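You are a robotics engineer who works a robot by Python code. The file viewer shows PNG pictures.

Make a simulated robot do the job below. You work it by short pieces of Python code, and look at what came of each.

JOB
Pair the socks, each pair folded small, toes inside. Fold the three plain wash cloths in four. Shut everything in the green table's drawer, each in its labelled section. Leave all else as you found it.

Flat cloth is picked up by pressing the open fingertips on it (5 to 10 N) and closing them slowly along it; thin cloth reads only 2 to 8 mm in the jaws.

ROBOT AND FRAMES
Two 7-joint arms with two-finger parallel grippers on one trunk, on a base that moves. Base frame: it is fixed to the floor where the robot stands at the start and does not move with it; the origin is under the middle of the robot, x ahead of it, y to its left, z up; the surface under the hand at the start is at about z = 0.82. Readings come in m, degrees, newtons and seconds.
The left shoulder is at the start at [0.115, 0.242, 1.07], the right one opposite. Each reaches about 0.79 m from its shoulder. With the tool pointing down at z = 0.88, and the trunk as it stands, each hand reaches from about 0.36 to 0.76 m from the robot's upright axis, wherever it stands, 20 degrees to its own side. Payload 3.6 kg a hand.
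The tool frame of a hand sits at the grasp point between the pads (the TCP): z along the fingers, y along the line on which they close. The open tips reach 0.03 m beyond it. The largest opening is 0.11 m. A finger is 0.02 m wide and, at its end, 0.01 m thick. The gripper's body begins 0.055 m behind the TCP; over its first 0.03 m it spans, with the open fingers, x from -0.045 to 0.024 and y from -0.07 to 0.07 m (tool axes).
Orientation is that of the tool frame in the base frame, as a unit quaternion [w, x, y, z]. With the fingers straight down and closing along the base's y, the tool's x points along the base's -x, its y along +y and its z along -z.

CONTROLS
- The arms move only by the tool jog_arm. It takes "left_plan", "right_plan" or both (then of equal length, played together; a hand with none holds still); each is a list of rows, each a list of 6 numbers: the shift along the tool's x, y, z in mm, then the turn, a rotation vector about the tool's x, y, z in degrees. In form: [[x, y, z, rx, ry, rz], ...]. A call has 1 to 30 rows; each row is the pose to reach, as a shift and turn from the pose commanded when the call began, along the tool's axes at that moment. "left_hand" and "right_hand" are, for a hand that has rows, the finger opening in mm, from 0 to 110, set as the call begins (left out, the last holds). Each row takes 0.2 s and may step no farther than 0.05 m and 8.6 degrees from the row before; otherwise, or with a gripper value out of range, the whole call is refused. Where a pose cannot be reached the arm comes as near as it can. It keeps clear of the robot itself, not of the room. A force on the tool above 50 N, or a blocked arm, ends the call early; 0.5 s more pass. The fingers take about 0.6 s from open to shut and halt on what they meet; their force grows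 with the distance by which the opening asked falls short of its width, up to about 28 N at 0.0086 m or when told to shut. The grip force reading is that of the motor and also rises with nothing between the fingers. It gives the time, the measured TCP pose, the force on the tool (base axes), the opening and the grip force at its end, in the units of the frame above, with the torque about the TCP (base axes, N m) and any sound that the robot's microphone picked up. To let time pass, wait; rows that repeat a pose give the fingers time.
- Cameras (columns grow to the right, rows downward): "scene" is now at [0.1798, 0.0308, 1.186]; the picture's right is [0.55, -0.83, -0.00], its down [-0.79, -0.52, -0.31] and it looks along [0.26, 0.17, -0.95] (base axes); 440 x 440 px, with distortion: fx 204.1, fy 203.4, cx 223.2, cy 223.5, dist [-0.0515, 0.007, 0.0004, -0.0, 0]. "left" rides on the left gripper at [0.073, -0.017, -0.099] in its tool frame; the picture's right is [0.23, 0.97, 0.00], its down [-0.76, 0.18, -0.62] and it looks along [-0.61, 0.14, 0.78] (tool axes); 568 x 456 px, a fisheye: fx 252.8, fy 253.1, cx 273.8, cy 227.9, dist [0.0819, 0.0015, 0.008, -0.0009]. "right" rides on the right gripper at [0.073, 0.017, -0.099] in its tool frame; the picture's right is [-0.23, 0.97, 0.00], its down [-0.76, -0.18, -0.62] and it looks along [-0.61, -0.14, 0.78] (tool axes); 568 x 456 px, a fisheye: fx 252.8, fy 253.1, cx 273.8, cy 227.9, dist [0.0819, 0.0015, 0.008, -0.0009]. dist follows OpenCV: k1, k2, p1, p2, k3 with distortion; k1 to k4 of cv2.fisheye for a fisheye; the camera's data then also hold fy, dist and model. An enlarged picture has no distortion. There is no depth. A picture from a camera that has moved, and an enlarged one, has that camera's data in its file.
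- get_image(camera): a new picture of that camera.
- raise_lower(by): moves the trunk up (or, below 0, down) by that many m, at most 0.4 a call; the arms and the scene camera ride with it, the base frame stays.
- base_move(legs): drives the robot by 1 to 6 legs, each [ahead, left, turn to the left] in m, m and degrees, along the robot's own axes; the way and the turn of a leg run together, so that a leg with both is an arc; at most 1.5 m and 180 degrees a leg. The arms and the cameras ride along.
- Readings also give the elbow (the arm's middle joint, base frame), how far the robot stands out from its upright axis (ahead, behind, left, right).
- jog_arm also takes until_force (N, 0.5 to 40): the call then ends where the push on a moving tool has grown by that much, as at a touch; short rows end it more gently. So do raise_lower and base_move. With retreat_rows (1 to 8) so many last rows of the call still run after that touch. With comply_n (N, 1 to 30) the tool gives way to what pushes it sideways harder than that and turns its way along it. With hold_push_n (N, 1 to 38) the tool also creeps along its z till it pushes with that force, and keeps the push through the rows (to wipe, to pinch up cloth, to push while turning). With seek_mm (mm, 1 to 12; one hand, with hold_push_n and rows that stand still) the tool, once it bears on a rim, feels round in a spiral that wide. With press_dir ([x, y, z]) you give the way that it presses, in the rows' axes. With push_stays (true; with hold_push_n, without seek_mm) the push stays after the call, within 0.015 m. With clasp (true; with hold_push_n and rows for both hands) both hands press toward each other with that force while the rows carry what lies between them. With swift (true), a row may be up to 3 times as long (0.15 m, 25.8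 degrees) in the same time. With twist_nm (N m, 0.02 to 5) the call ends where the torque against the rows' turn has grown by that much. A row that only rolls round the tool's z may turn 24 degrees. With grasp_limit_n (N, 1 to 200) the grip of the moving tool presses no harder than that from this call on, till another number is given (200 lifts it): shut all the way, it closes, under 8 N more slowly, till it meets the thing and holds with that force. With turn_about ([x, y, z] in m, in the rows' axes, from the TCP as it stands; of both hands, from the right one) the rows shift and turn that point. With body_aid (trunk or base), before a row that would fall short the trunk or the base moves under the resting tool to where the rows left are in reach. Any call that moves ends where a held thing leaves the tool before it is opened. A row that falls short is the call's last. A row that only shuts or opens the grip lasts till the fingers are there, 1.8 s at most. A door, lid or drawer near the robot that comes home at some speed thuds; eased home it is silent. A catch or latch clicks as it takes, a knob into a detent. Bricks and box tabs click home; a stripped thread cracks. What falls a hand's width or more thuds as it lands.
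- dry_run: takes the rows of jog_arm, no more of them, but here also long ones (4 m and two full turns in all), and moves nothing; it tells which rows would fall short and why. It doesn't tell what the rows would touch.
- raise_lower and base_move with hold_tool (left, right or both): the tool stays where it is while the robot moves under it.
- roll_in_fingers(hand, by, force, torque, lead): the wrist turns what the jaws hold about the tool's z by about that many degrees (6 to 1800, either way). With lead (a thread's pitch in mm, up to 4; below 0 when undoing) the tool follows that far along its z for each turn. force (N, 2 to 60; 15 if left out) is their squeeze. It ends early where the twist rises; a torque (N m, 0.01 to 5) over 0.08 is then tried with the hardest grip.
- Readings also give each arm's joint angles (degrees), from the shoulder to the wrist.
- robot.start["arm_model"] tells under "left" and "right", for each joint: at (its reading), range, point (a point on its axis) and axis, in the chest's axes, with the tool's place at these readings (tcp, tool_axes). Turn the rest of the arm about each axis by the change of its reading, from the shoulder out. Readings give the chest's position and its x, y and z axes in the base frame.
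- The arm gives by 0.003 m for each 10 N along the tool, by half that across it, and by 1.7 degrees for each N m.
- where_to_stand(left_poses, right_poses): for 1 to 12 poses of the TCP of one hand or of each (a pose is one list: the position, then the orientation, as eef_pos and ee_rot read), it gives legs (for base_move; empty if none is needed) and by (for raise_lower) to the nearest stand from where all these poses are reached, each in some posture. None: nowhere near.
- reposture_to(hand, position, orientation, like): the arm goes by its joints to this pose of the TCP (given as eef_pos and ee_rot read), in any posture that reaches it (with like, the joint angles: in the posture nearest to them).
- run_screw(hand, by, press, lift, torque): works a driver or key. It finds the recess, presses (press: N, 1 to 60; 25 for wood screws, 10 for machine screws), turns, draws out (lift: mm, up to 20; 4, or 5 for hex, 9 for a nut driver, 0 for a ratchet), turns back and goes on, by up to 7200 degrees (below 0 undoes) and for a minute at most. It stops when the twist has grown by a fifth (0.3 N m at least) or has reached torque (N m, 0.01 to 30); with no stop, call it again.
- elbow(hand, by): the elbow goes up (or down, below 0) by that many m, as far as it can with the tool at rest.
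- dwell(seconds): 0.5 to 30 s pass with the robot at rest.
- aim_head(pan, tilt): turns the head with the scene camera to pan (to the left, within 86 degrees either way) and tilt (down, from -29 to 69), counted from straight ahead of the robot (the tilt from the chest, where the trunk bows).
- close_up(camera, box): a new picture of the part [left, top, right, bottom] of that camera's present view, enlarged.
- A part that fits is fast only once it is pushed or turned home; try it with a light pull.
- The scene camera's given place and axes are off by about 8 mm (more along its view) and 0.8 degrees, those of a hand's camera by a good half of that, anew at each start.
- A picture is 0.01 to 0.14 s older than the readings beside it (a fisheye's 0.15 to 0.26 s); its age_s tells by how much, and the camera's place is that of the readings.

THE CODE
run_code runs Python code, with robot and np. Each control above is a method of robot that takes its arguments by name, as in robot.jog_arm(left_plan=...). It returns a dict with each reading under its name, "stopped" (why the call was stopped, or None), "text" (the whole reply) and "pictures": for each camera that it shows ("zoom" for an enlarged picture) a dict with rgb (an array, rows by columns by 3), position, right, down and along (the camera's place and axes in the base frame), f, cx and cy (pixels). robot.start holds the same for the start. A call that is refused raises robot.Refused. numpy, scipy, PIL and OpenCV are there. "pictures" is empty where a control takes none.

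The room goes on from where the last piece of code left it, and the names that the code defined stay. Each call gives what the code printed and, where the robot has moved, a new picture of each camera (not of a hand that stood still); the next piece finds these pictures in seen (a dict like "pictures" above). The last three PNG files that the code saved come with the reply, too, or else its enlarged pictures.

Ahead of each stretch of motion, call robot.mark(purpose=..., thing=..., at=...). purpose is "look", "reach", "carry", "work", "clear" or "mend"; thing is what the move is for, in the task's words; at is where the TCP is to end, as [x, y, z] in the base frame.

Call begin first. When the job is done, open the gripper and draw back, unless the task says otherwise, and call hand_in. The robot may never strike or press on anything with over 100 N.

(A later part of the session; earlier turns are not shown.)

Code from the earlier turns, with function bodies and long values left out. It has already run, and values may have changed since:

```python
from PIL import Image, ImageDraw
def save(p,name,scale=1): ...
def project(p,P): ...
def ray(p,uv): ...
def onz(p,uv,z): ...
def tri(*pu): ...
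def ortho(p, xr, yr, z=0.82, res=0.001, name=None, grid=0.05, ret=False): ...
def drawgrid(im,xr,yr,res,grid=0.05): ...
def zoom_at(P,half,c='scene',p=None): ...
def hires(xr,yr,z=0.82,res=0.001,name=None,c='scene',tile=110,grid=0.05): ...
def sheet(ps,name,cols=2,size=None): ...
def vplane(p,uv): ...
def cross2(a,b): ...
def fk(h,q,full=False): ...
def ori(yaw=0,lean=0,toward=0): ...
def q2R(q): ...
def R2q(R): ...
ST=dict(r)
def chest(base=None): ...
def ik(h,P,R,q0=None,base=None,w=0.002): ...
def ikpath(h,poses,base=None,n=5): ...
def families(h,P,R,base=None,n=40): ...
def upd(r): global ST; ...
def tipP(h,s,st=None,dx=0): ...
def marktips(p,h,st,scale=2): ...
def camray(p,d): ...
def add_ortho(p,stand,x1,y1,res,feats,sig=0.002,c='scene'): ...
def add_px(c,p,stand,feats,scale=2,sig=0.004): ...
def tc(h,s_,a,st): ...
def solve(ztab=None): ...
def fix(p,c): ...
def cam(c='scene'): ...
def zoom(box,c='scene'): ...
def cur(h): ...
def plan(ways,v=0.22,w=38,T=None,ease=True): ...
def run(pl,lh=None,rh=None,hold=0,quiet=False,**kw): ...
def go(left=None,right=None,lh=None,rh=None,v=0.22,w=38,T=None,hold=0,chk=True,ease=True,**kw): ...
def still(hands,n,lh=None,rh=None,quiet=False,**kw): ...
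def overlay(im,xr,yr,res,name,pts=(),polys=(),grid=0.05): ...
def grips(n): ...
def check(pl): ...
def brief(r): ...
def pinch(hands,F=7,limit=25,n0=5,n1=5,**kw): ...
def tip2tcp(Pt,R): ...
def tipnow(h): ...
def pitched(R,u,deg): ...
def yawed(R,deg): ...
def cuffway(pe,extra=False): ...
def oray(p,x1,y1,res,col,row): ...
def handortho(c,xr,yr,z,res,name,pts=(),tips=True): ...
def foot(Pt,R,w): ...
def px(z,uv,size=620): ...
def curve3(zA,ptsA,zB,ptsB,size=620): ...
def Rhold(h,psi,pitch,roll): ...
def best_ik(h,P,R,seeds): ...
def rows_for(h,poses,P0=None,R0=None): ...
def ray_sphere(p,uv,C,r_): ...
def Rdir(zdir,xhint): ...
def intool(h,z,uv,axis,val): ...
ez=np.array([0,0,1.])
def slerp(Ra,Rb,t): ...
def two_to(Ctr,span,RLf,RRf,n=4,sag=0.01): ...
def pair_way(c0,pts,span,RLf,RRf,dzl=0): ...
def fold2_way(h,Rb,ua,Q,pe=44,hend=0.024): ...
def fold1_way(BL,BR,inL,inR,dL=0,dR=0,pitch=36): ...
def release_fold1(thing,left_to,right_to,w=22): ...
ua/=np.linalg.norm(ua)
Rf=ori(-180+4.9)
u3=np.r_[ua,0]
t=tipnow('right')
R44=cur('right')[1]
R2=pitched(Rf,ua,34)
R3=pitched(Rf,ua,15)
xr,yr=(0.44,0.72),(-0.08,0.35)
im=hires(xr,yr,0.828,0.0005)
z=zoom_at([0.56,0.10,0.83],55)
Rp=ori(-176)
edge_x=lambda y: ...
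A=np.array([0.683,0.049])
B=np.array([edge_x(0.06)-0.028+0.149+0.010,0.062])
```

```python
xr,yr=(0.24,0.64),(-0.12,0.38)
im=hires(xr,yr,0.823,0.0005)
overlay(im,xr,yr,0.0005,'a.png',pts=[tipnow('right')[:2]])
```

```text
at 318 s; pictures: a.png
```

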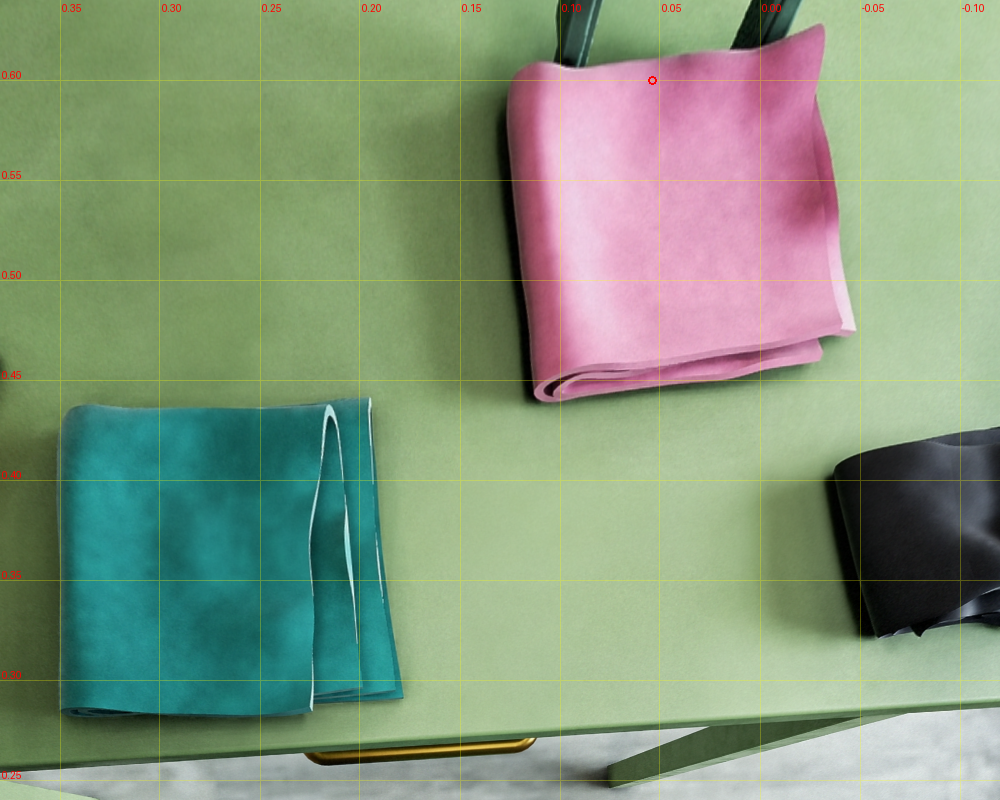

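```python
Rp2=ori(-180.5)
go(right=[([0.55,0.064,0.851],Rp2),([0.404,0.072,0.851],Rp2)],v=0.11)
```

```text
t=320.2 
 L P[0.5984, 0.54, 0.9805] F[-0.7, 0.4, -0.3] w0.0223 g0.1 q[99, 48, -63, 87, 118, -124, 7] el[0.31, 0.66, 1.06]
 R P[0.4039, 0.0726, 0.8512] F[0.5, -0.1, -0.1] w0.0758 g0.0 q[91, 40, -81, 130, -139, 120, 52] el[0.39, -0.21, 1.01]
at 320 s; pictures: scene, right
```

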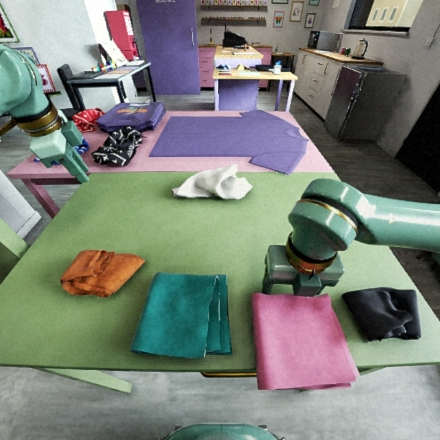

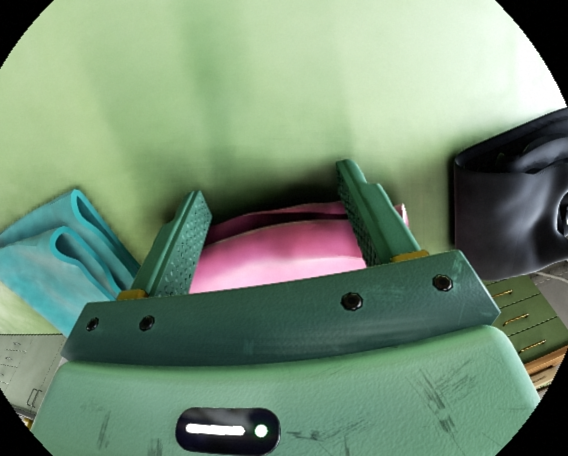

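```python
xr,yr=(0.20,0.52),(-0.10,0.38)
im=hires(xr,yr,0.826,0.0005)
overlay(im,xr,yr,0.0005,'a.png',pts=[tipnow('right')[:2]])
z=zoom([60,120,360,420],'right');Image.fromarray(z['rgb'].astype(np.uint8)).save('b.png')
```

```text
at 320 s; pictures: a.png, b.png
```

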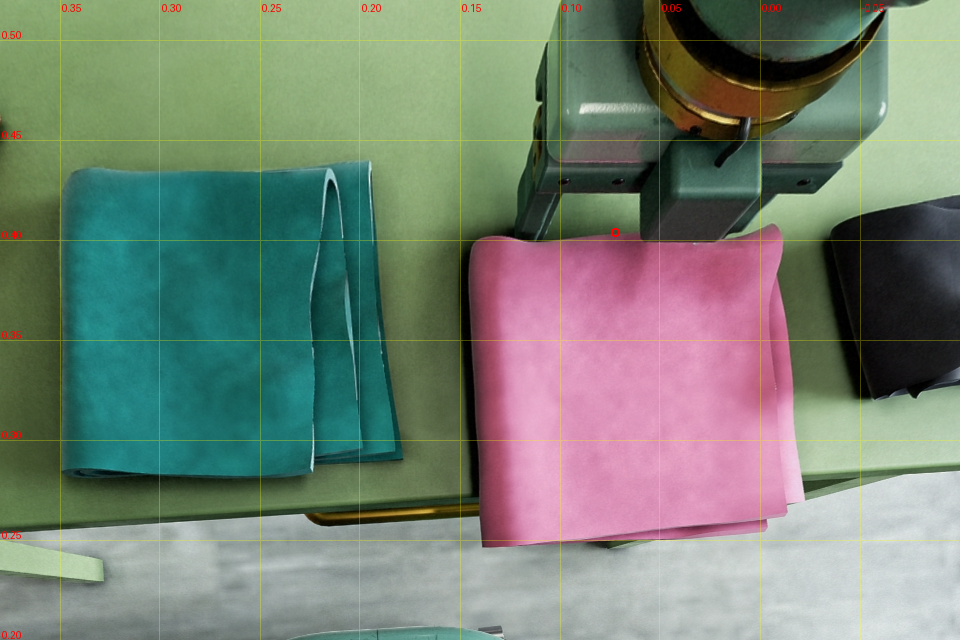

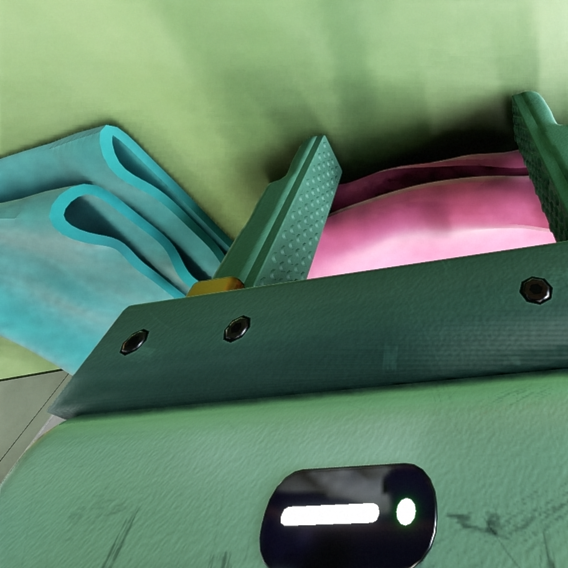

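```python
ut=np.array([0.03,-1.0]);ut/=np.linalg.norm(ut)
Rt=ori(-178.3);Rte=pitched(Rt,ut,9)
Ct=np.array([0.358,0.2225])
robot.mark(purpose='mend',thing='teal wash cloth, short flap',at=list(tip2tcp(np.r_[Ct,0.83],Rte)))
go(right=[([0.414,0.074,0.872],Rp2),([0.405,0.11,0.91],pitched(Rt,ut,3)),(tip2tcp(np.r_[Ct+[0.005,-0.01],0.872],Rte),Rte),(tip2tcp(np.r_[Ct,0.8375],Rte),Rte)],rh=46,v=0.15)
z=zoom([170,110,400,340],'right');Image.fromarray(z['rgb'].astype(np.uint8)).save('b.png')
z=zoom_at(tipnow('right'),45);Image.fromarray(z['rgb'].astype(np.uint8)).save('c.png')
```

```text
t=322.4 
 L P[0.5984, 0.54, 0.9806] F[-0.5, 0.5, -0.4] w0.0223 g0.1 q[99, 48, -63, 87, 118, -124, 7] el[0.31, 0.66, 1.06]
 R P[0.3587, 0.2182, 0.8677] F[0.1, -0.3, -0.2] w0.0456 g0.0 q[88, 14, -78, 123, -143, 119, 67] el[0.42, -0.09, 0.99]
at 322 s; pictures: scene, right, b.png, c.png
```

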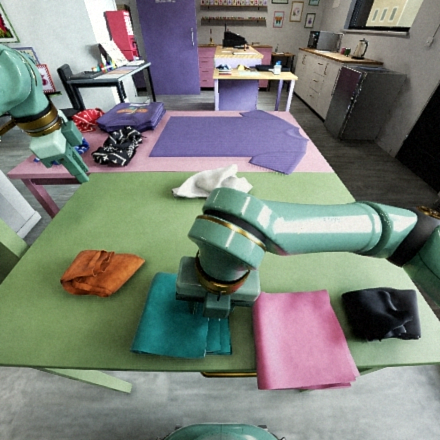

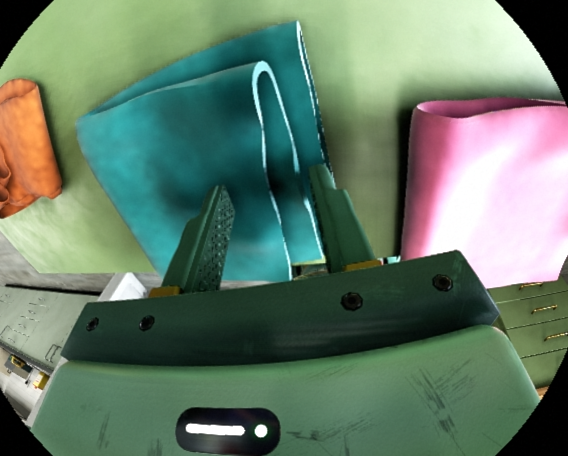

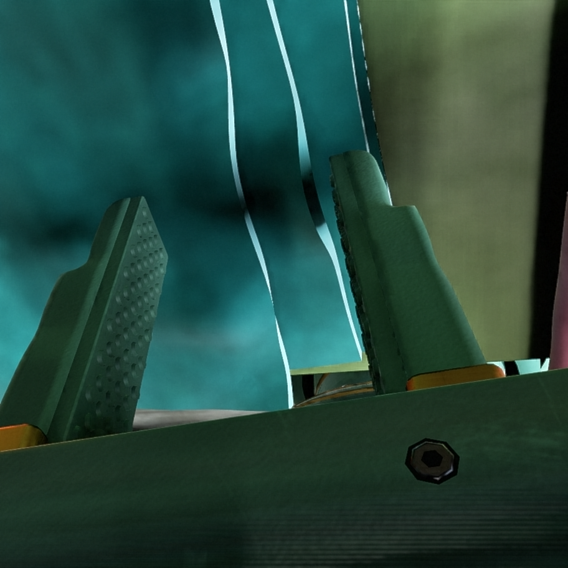

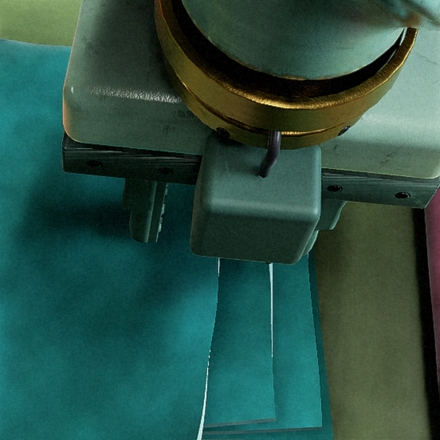

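```python
pinch(['right'],F=6)
print(tipnow('right'))
z=zoom([170,110,400,340],'right');Image.fromarray(z['rgb'].astype(np.uint8)).save('b.png')
z=zoom_at(tipnow('right')+np.array([-0.02,0,0]),55);Image.fromarray(z['rgb'].astype(np.uint8)).resize((880,880)).save('c.png')
```

```text
pressed [([0.359, 0.2193, 0.86], [1.5, -0.1, 5.5])]
t=326.4 
 L P[0.5981, 0.5402, 0.9806] F[-0.3, 0.3, -0.6] w0.0223 g0.2 q[99, 48, -63, 87, 118, -124, 7] el[0.31, 0.66, 1.06]
 R P[0.3589, 0.2196, 0.8606] F[0.7, 1.7, 6.9] w0.0153 g23.3 q[88, 15, -79, 123, -144, 118, 68] el[0.42, -0.09, 0.98]
[0.359  0.2245 0.831 ]
at 326 s; pictures: scene, right, b.png, c.png
```

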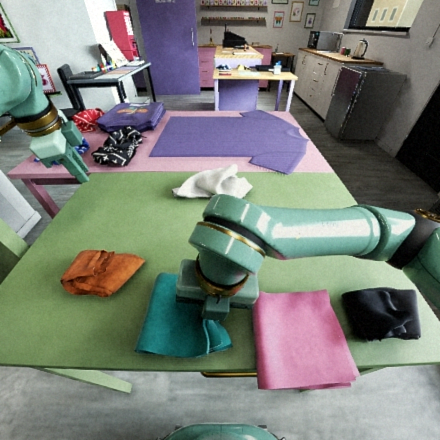

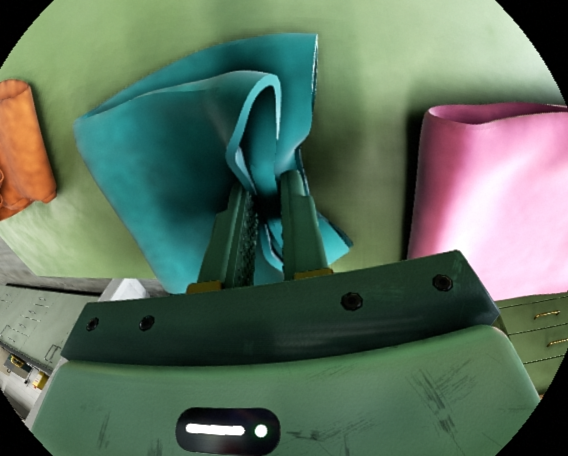

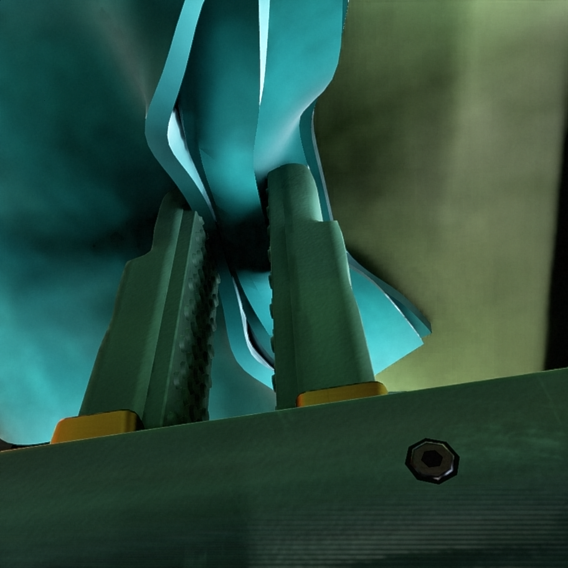

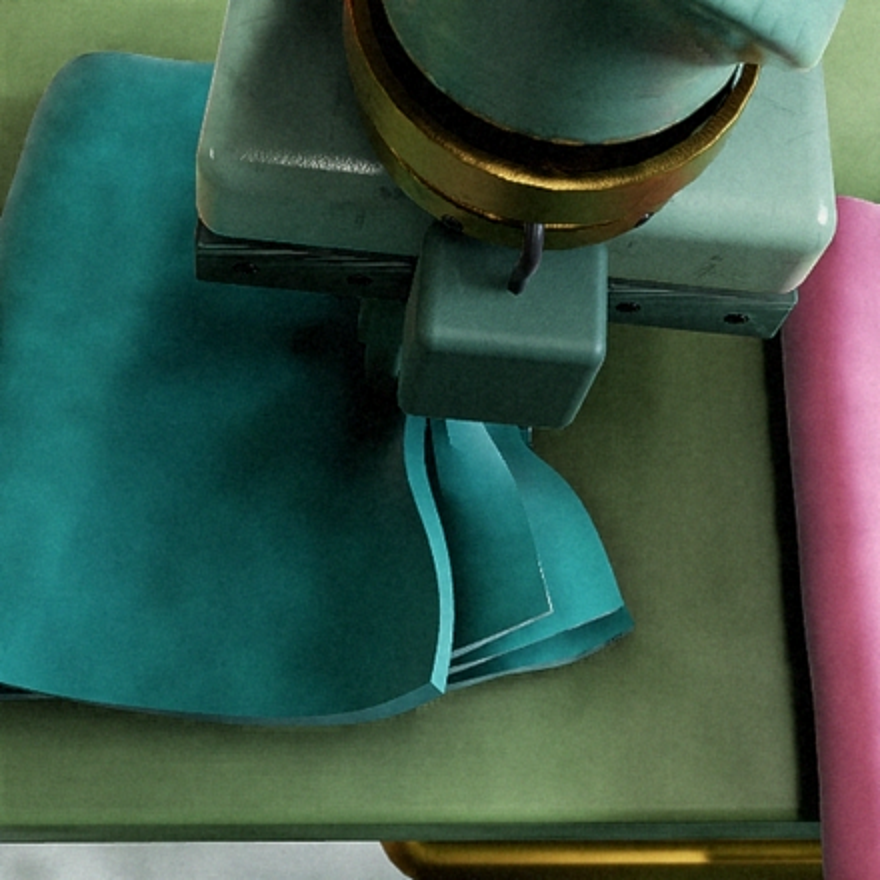

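```python
t=tipnow('right')
robot.mark(purpose='mend',thing='teal wash cloth, lift the flap',at=list(t+np.array([0,0.012,0.07])))
R1=pitched(Rt,ut,5)
go(right=[(tip2tcp(t+np.array([0,0.004,0.022]),Rte),Rte),(tip2tcp(t+np.array([0,0.012,0.042]),R1),R1)],v=0.08)
z=zoom([130,60,430,360],'right');Image.fromarray(z['rgb'].astype(np.uint8)).save('b.png')
z=zoom_at(tipnow('right')+np.array([-0.03,0,-0.03]),55);Image.fromarray(z['rgb'].astype(np.uint8)).resize((880,880)).save('c.png')
```

```text
t=327.8 
 L P[0.5984, 0.5401, 0.9806] F[-0.7, 0.1, -0.2] w0.0223 g0.0 q[99, 48, -63, 87, 118, -124, 7] el[0.31, 0.66, 1.06]
 R P[0.3591, 0.2338, 0.9014] F[0.2, 0.0, -0.4] w0.0147 g21.1 q[95, 9, -77, 118, -138, 124, 66] el[0.43, -0.05, 1.02]
at 328 s; pictures: scene, right, b.png, c.png
```

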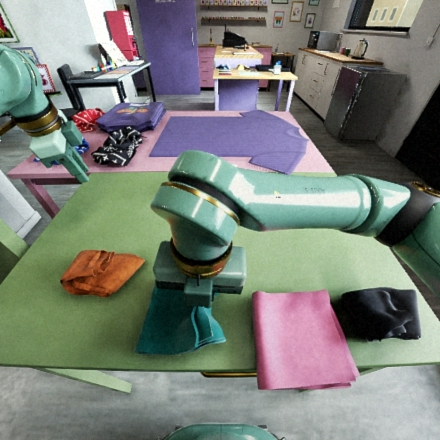

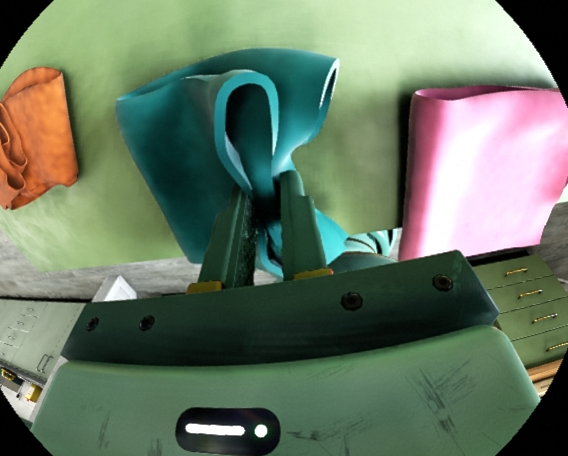

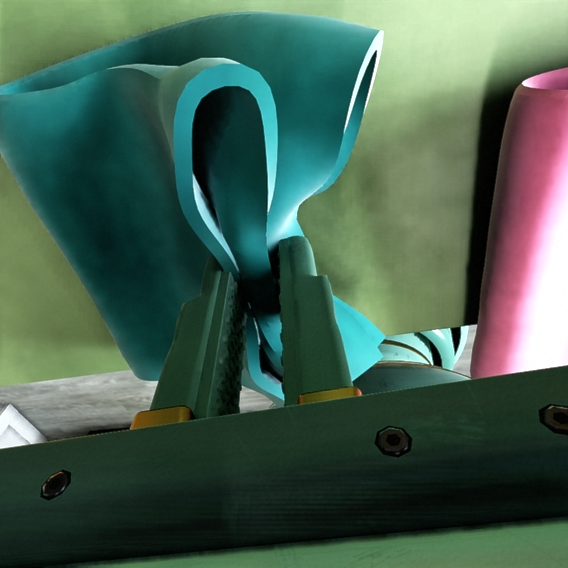

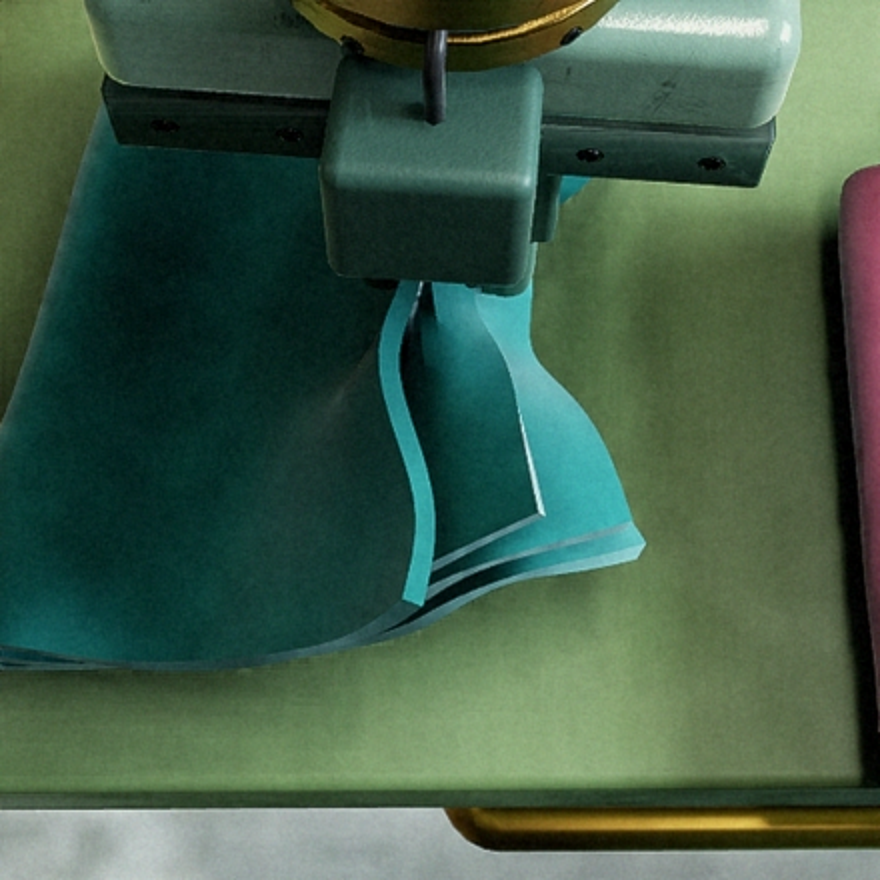

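```python
still(['right'],3,rh=20)
z=zoom([130,60,430,360],'right');Image.fromarray(z['rgb'].astype(np.uint8)).save('b.png')
z=zoom_at(tipnow('right')+np.array([-0.03,0,-0.03]),55);Image.fromarray(z['rgb'].astype(np.uint8)).resize((880,880)).save('c.png')
```

```text
t=328.5 
 L P[0.5984, 0.5401, 0.9805] F[-0.3, 0.3, -0.8] w0.0223 g0.0 q[99, 48, -63, 87, 118, -124, 7] el[0.31, 0.66, 1.06]
 R P[0.3598, 0.2343, 0.9006] F[0.2, 0.1, -0.5] w0.0197 g0.0 q[95, 9, -77, 118, -138, 124, 66] el[0.43, -0.05, 1.02]
at 329 s; pictures: scene, right, b.png, c.png
```

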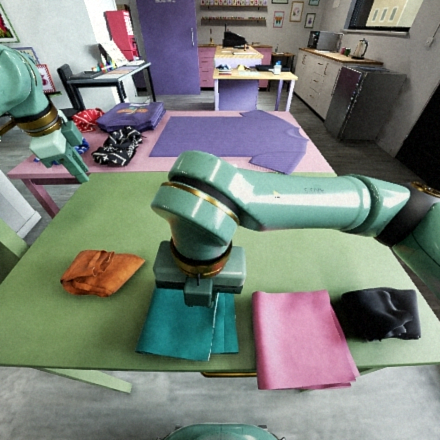

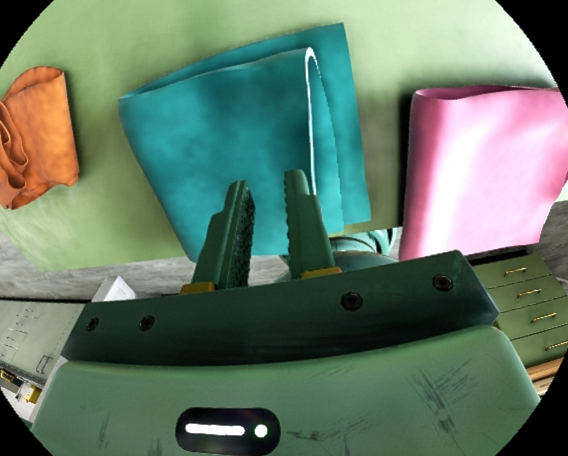

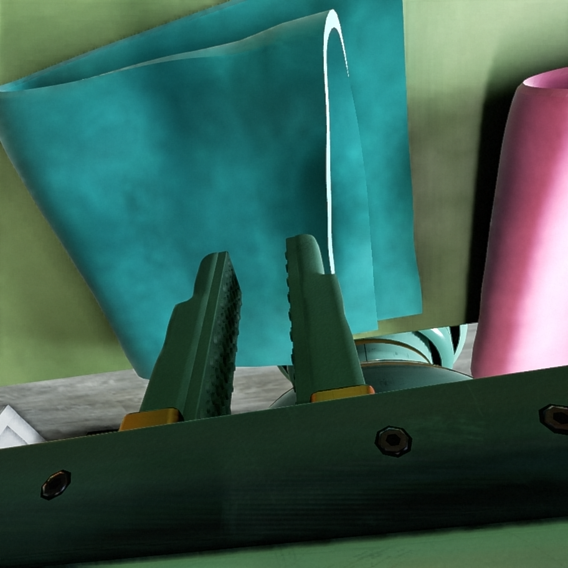

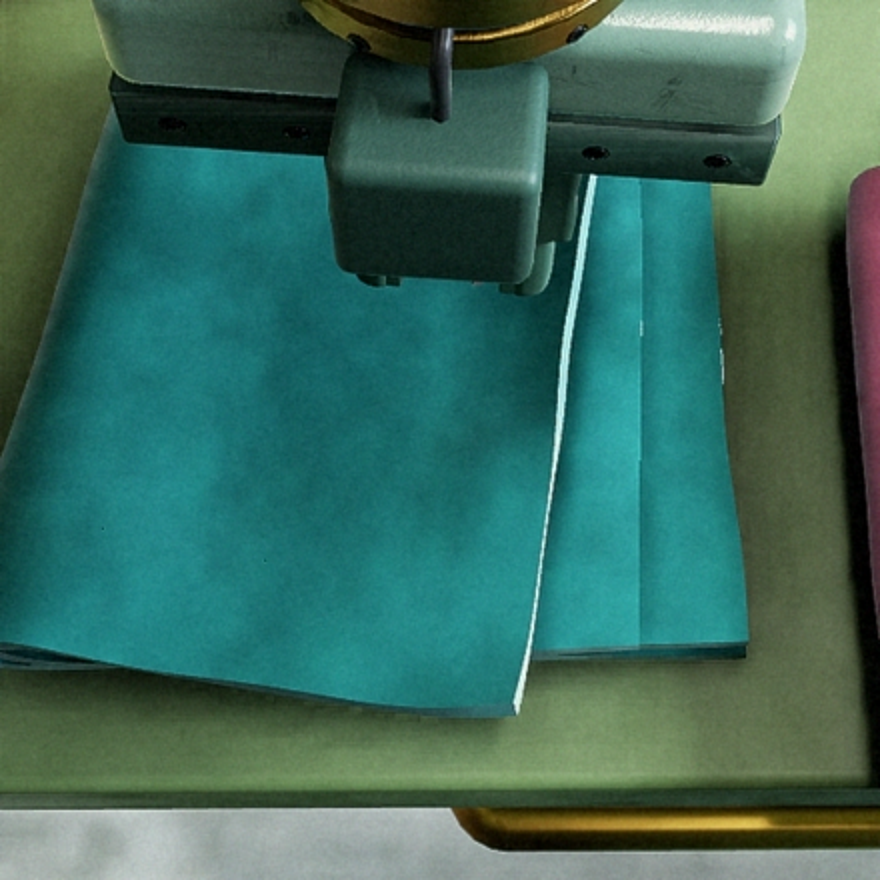

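```python
xr,yr=(0.25,0.47),(0.12,0.38)
im=hires(xr,yr,0.829,0.0003,c='right',tile=150)
overlay(im,xr,yr,0.0003,'a.png',pts=[tipnow('right')[:2]],grid=0.02)
im=hires(xr,yr,0.829,0.0003,tile=80)
overlay(im,xr,yr,0.0003,'b.png',pts=[tipnow('right')[:2]],grid=0.02)
print(ST['right_torque'],ST['right_force'])
```

```text
[-0.03, 0.03, 0.02] [0.2, 0.1, -0.5]
at 329 s; pictures: a.png, b.png
```

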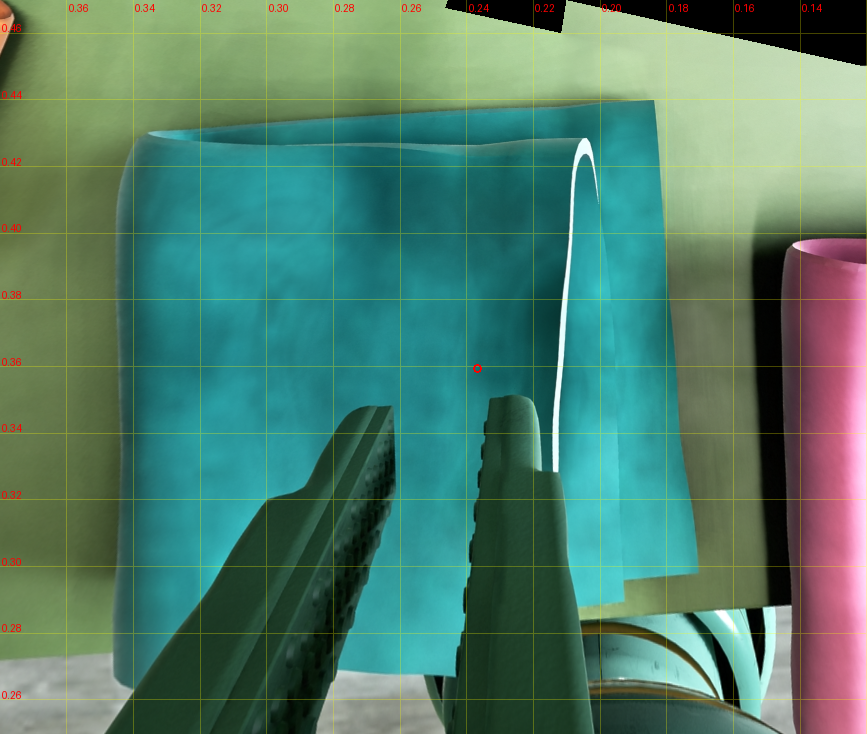

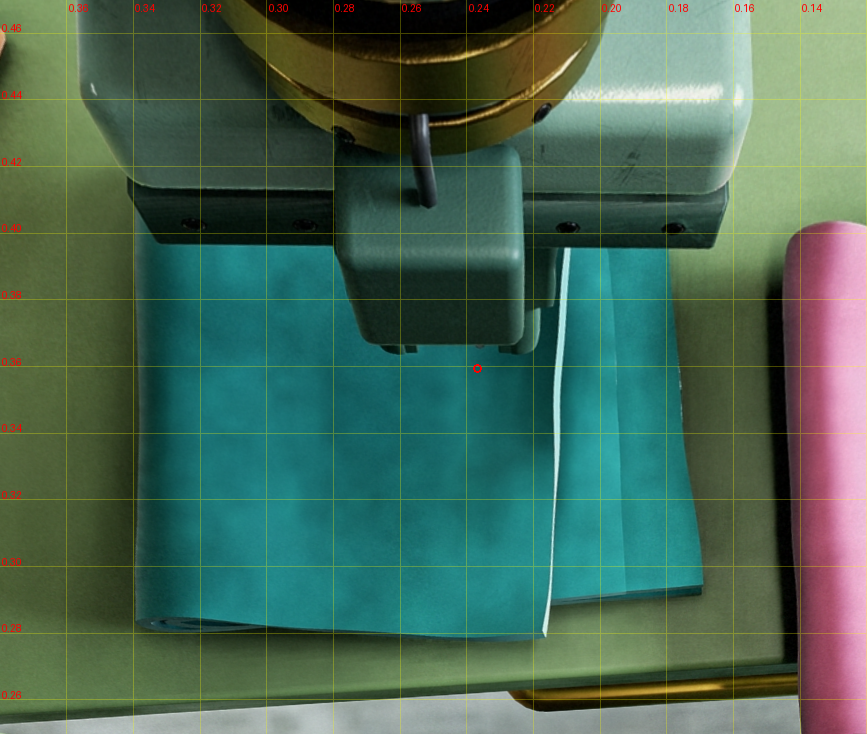

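```python
Rte=pitched(Rt,ut,6.8);Ct=np.array([0.346,0.2135])
robot.mark(purpose='mend',thing='teal wash cloth, short flap',at=list(tip2tcp(np.r_[Ct,0.83],Rte)))
go(right=[(tip2tcp(np.r_[Ct+[0.002,0.002],0.856],Rte),Rte),(tip2tcp(np.r_[Ct,0.835],Rte),Rte)],rh=46,v=0.08,quiet=True)
print(ST['right_torque'],ST['right_force'],tipnow('right'))
still(['right'],5,hold_push_n=4,quiet=True)
print(ST['right_torque'],ST['right_force'],tipnow('right'),cur('right')[1][:,1])
z=zoom([200,130,380,310],'right');Image.fromarray(z['rgb'].astype(np.uint8)).save('b.png')
```

```text
[-0.04, 0.03, 0.03] [0.4, 0.1, 0.2] [0.3459 0.2134 0.8354]
[0.04, 0.05, 0.02] [1.2, -0.6, 2.9] [0.3457 0.2133 0.8313] [ 0.0298 -0.993  -0.1139]
at 331 s; pictures: scene, right, b.png
```

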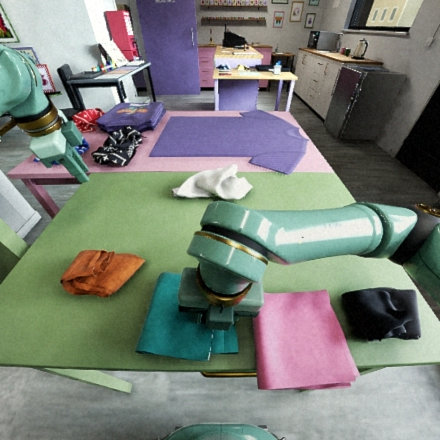

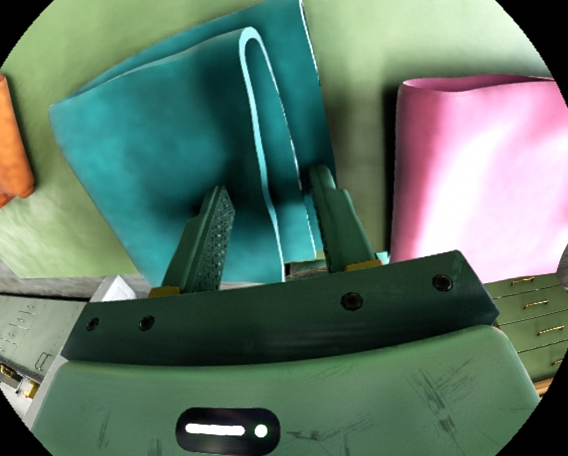

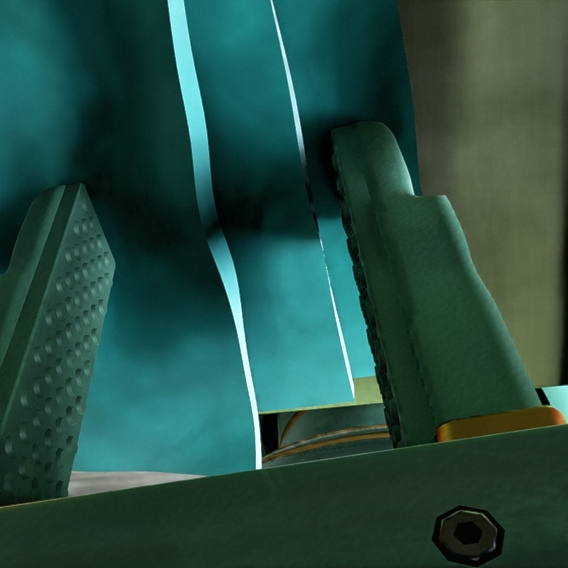

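```python
P,R=cur('right')
# tool x is about +x base; tipping the top toward -y is a turn about +x
print(R[:,0])
rows=[[0,-0.5,0.45,1.0,0,0]]*2
upd(robot.jog_arm(right_plan=rows,hold_push_n=4))
print(ST['right_torque'],ST['right_force'],tipnow('right'),cur('right')[1][:,1])
```

```text
[ 0.9995  0.0301 -0.0003]
[-0.02, 0.1, 0.03] [0.0, -1.1, 3.2] [0.346  0.2138 0.8311] [ 0.0297 -0.9908 -0.1317]
at 332 s; pictures: scene
```

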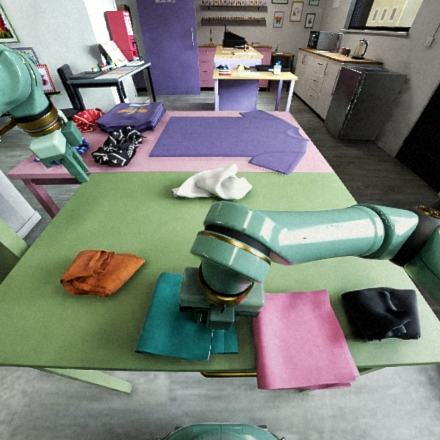

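```python
still(['right'],5,rh=0,hold_push_n=3.5,grasp_limit_n=25)
print(tipnow('right'))
z=zoom([170,110,400,340],'right');Image.fromarray(z['rgb'].astype(np.uint8)).save('b.png')
z=zoom_at(tipnow('right')+np.array([-0.02,0,0]),55);Image.fromarray(z['rgb'].astype(np.uint8)).resize((880,880)).save('c.png')
```

```text
t=333.8 
 L P[0.5982, 0.5402, 0.9805] F[-0.5, 0.4, -0.2] w0.0223 g0.1 q[99, 48, -63, 87, 118, -124, 7] el[0.31, 0.66, 1.06]
 R P[0.3459, 0.2108, 0.8614] F[0.5, 1.3, 4.2] w0.0141 g19.3 q[89, 15, -80, 126, -143, 119, 69] el[0.42, -0.09, 0.99]
[0.3458 0.2148 0.8317]
at 334 s; pictures: scene, right, b.png, c.png
```

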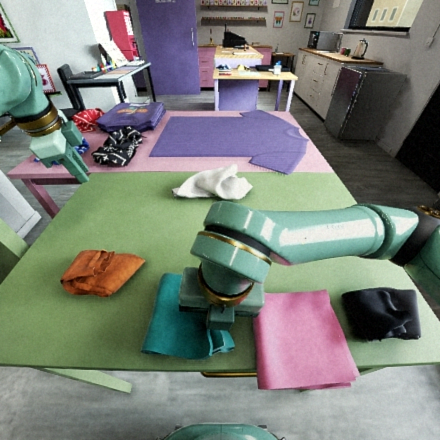

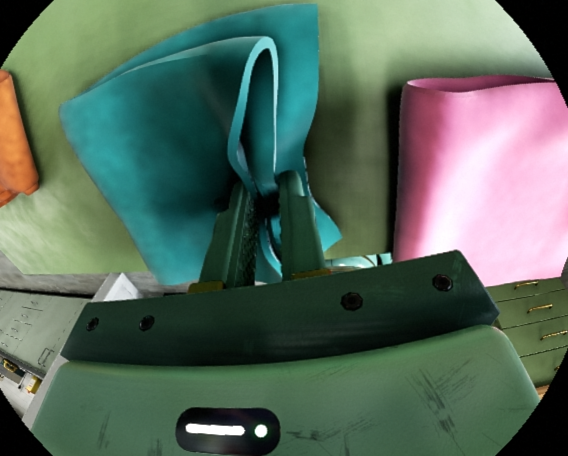

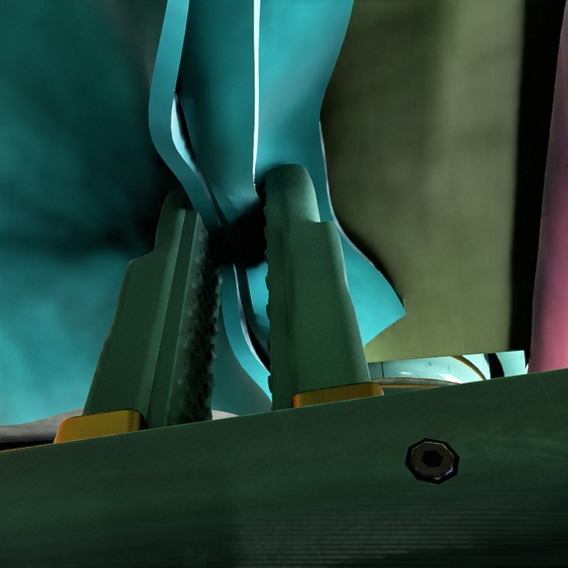

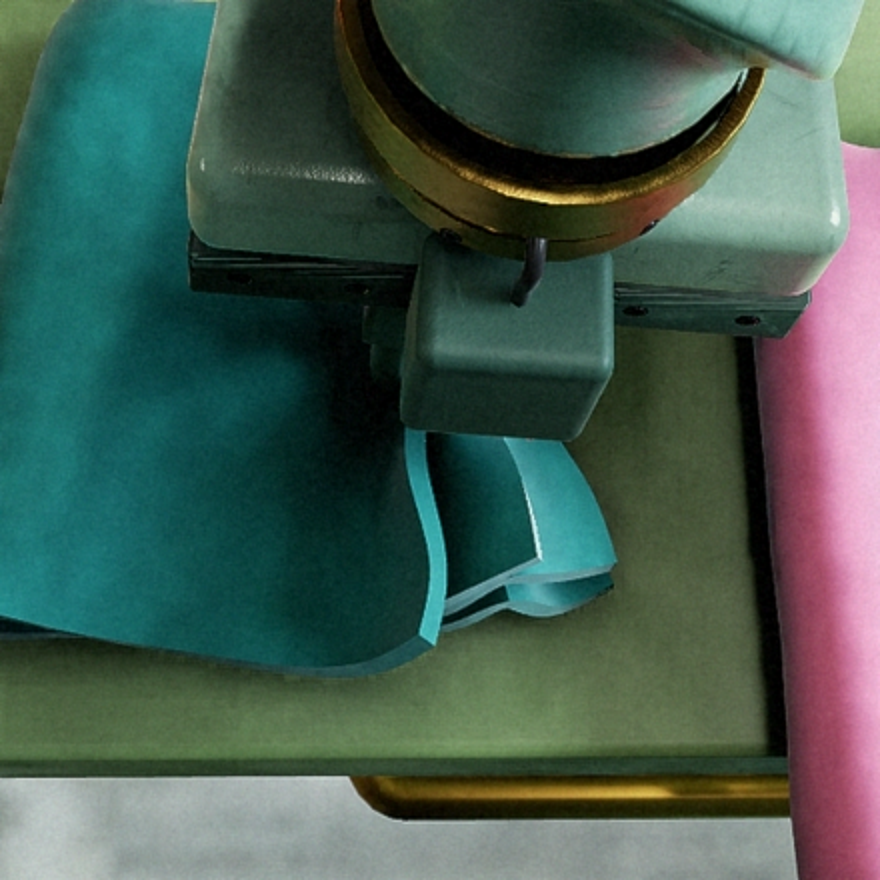

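```python
t=tipnow('right')
robot.mark(purpose='mend',thing='teal wash cloth, lift the flap',at=list(t+np.array([0,0.012,0.07])))
go(right=[(tip2tcp(t+np.array([0,0.004,0.022]),Rte),Rte),(tip2tcp(t+np.array([0,0.012,0.042]),R1),R1)],v=0.08)
z=zoom([130,60,430,360],'right');Image.fromarray(z['rgb'].astype(np.uint8)).save('b.png')
z=zoom_at(tipnow('right')+np.array([-0.03,0,-0.03]),55);Image.fromarray(z['rgb'].astype(np.uint8)).resize((880,880)).save('c.png')
```

```text
t=335.3 
 L P[0.5984, 0.5401, 0.9805] F[-0.3, 0.2, -0.5] w0.0223 g0.1 q[99, 48, -63, 87, 118, -124, 7] el[0.31, 0.66, 1.06]
 R P[0.3456, 0.2244, 0.9026] F[0.1, 0.0, -0.5] w0.0126 g20.7 q[95, 10, -78, 122, -138, 124, 69] el[0.43, -0.06, 1.02]
at 335 s; pictures: scene, right, b.png, c.png
```

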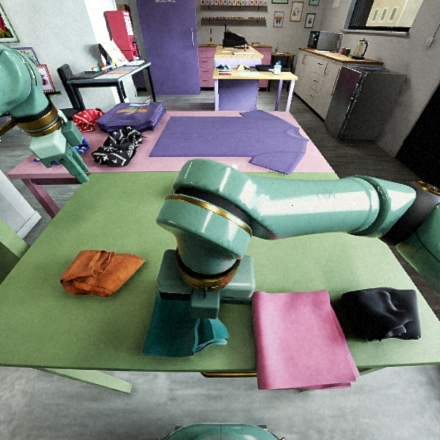

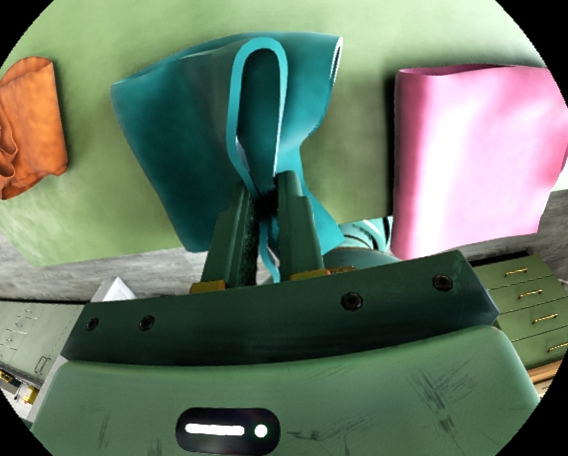

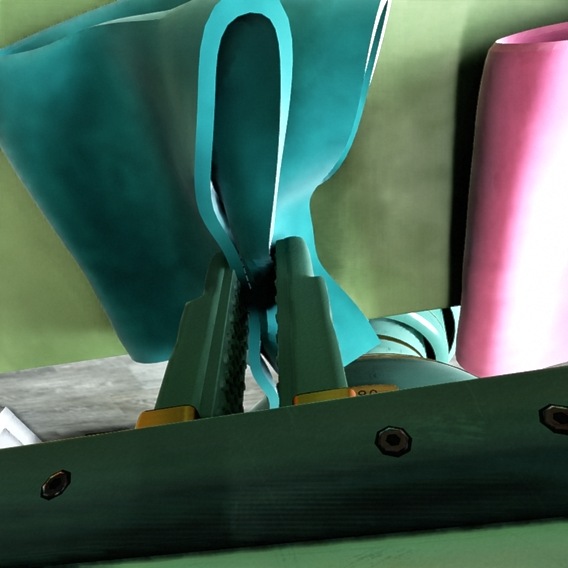

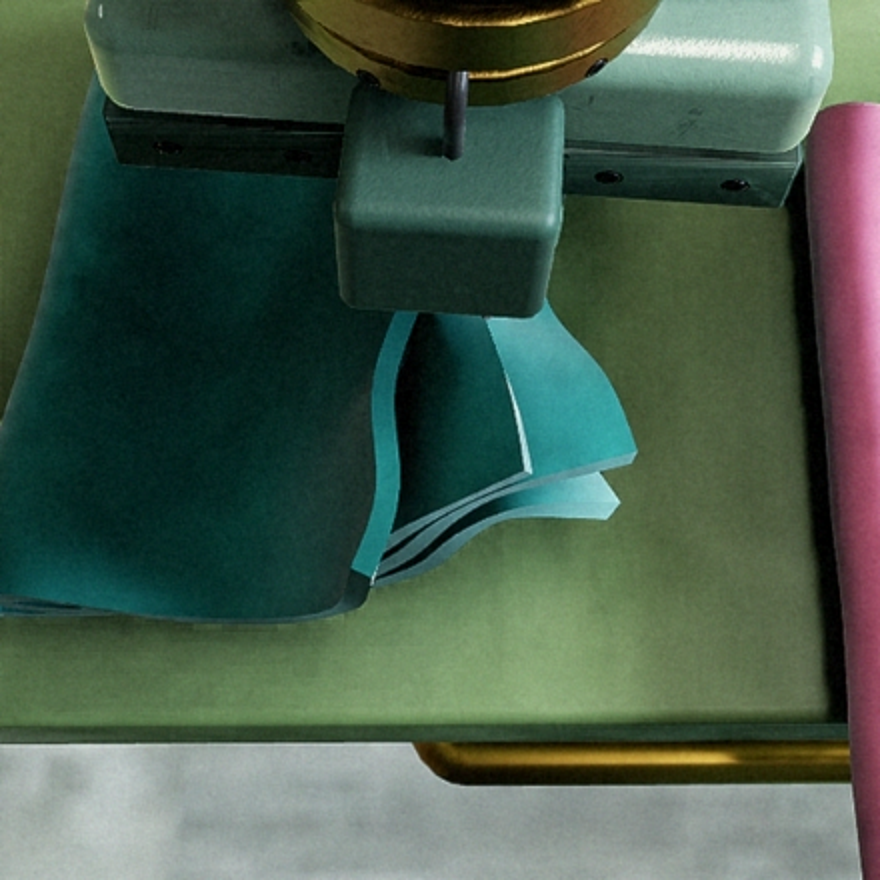

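```python
still(['right'],3,rh=0,grasp_limit_n=1.5)
z=zoom_at(tipnow('right')+np.array([-0.03,0,-0.03]),55);Image.fromarray(z['rgb'].astype(np.uint8)).resize((880,880)).save('c.png')
```

```text
t=336.3 
 L P[0.5984, 0.5401, 0.9805] F[-0.4, 0.4, -0.3] w0.0223 g0.0 q[99, 48, -63, 87, 118, -124, 7] el[0.31, 0.66, 1.06]
 R P[0.3459, 0.2246, 0.9025] F[-0.2, 0.4, -0.4] w0.0166 g3.6 q[95, 10, -78, 122, -138, 124, 69] el[0.43, -0.06, 1.02]
at 336 s; pictures: scene, right, c.png
```

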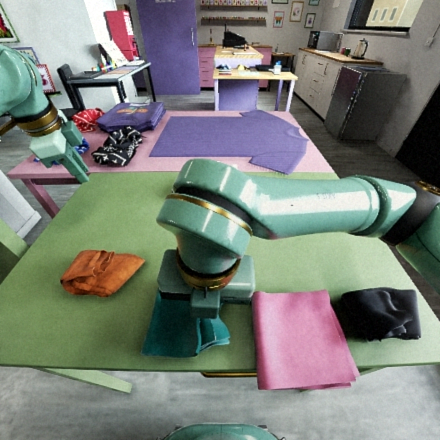

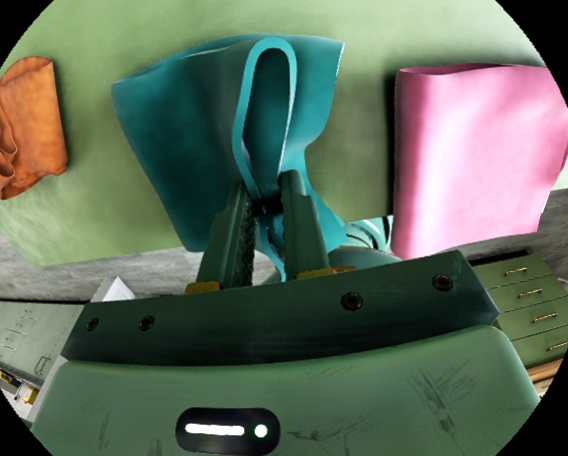

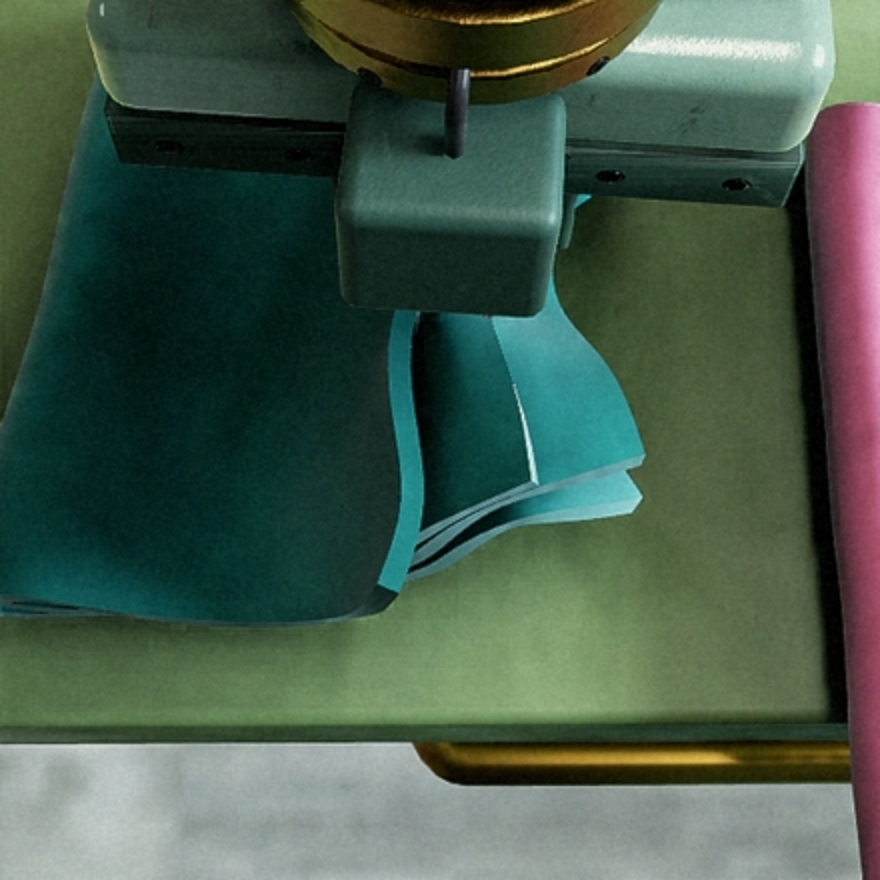

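```python
t=tipnow('right')
robot.mark(purpose='mend',thing='teal wash cloth, lay it back',at=[0.346,0.226,0.87])
go(right=[(tip2tcp([0.346,0.230,0.840],Rte),Rte)],v=0.08,grasp_limit_n=25,quiet=True)
still(['right'],1,rh=44,quiet=True)
R2=pitched(Rt,ut,14)
go(right=[(tip2tcp([0.348,0.205,0.868],R2),R2)],v=0.1)
```

```text
t=339.3 
 L P[0.5984, 0.54, 0.9805] F[-0.3, 0.1, -0.1] w0.0223 g0.2 q[99, 48, -63, 87, 118, -124, 7] el[0.31, 0.66, 1.06]
 R P[0.3482, 0.1975, 0.8973] F[0.2, 0.0, -0.2] w0.0441 g0.1 q[89, 20, -73, 131, -139, 117, 69] el[0.42, -0.12, 0.99]
at 339 s; pictures: scene, right
```

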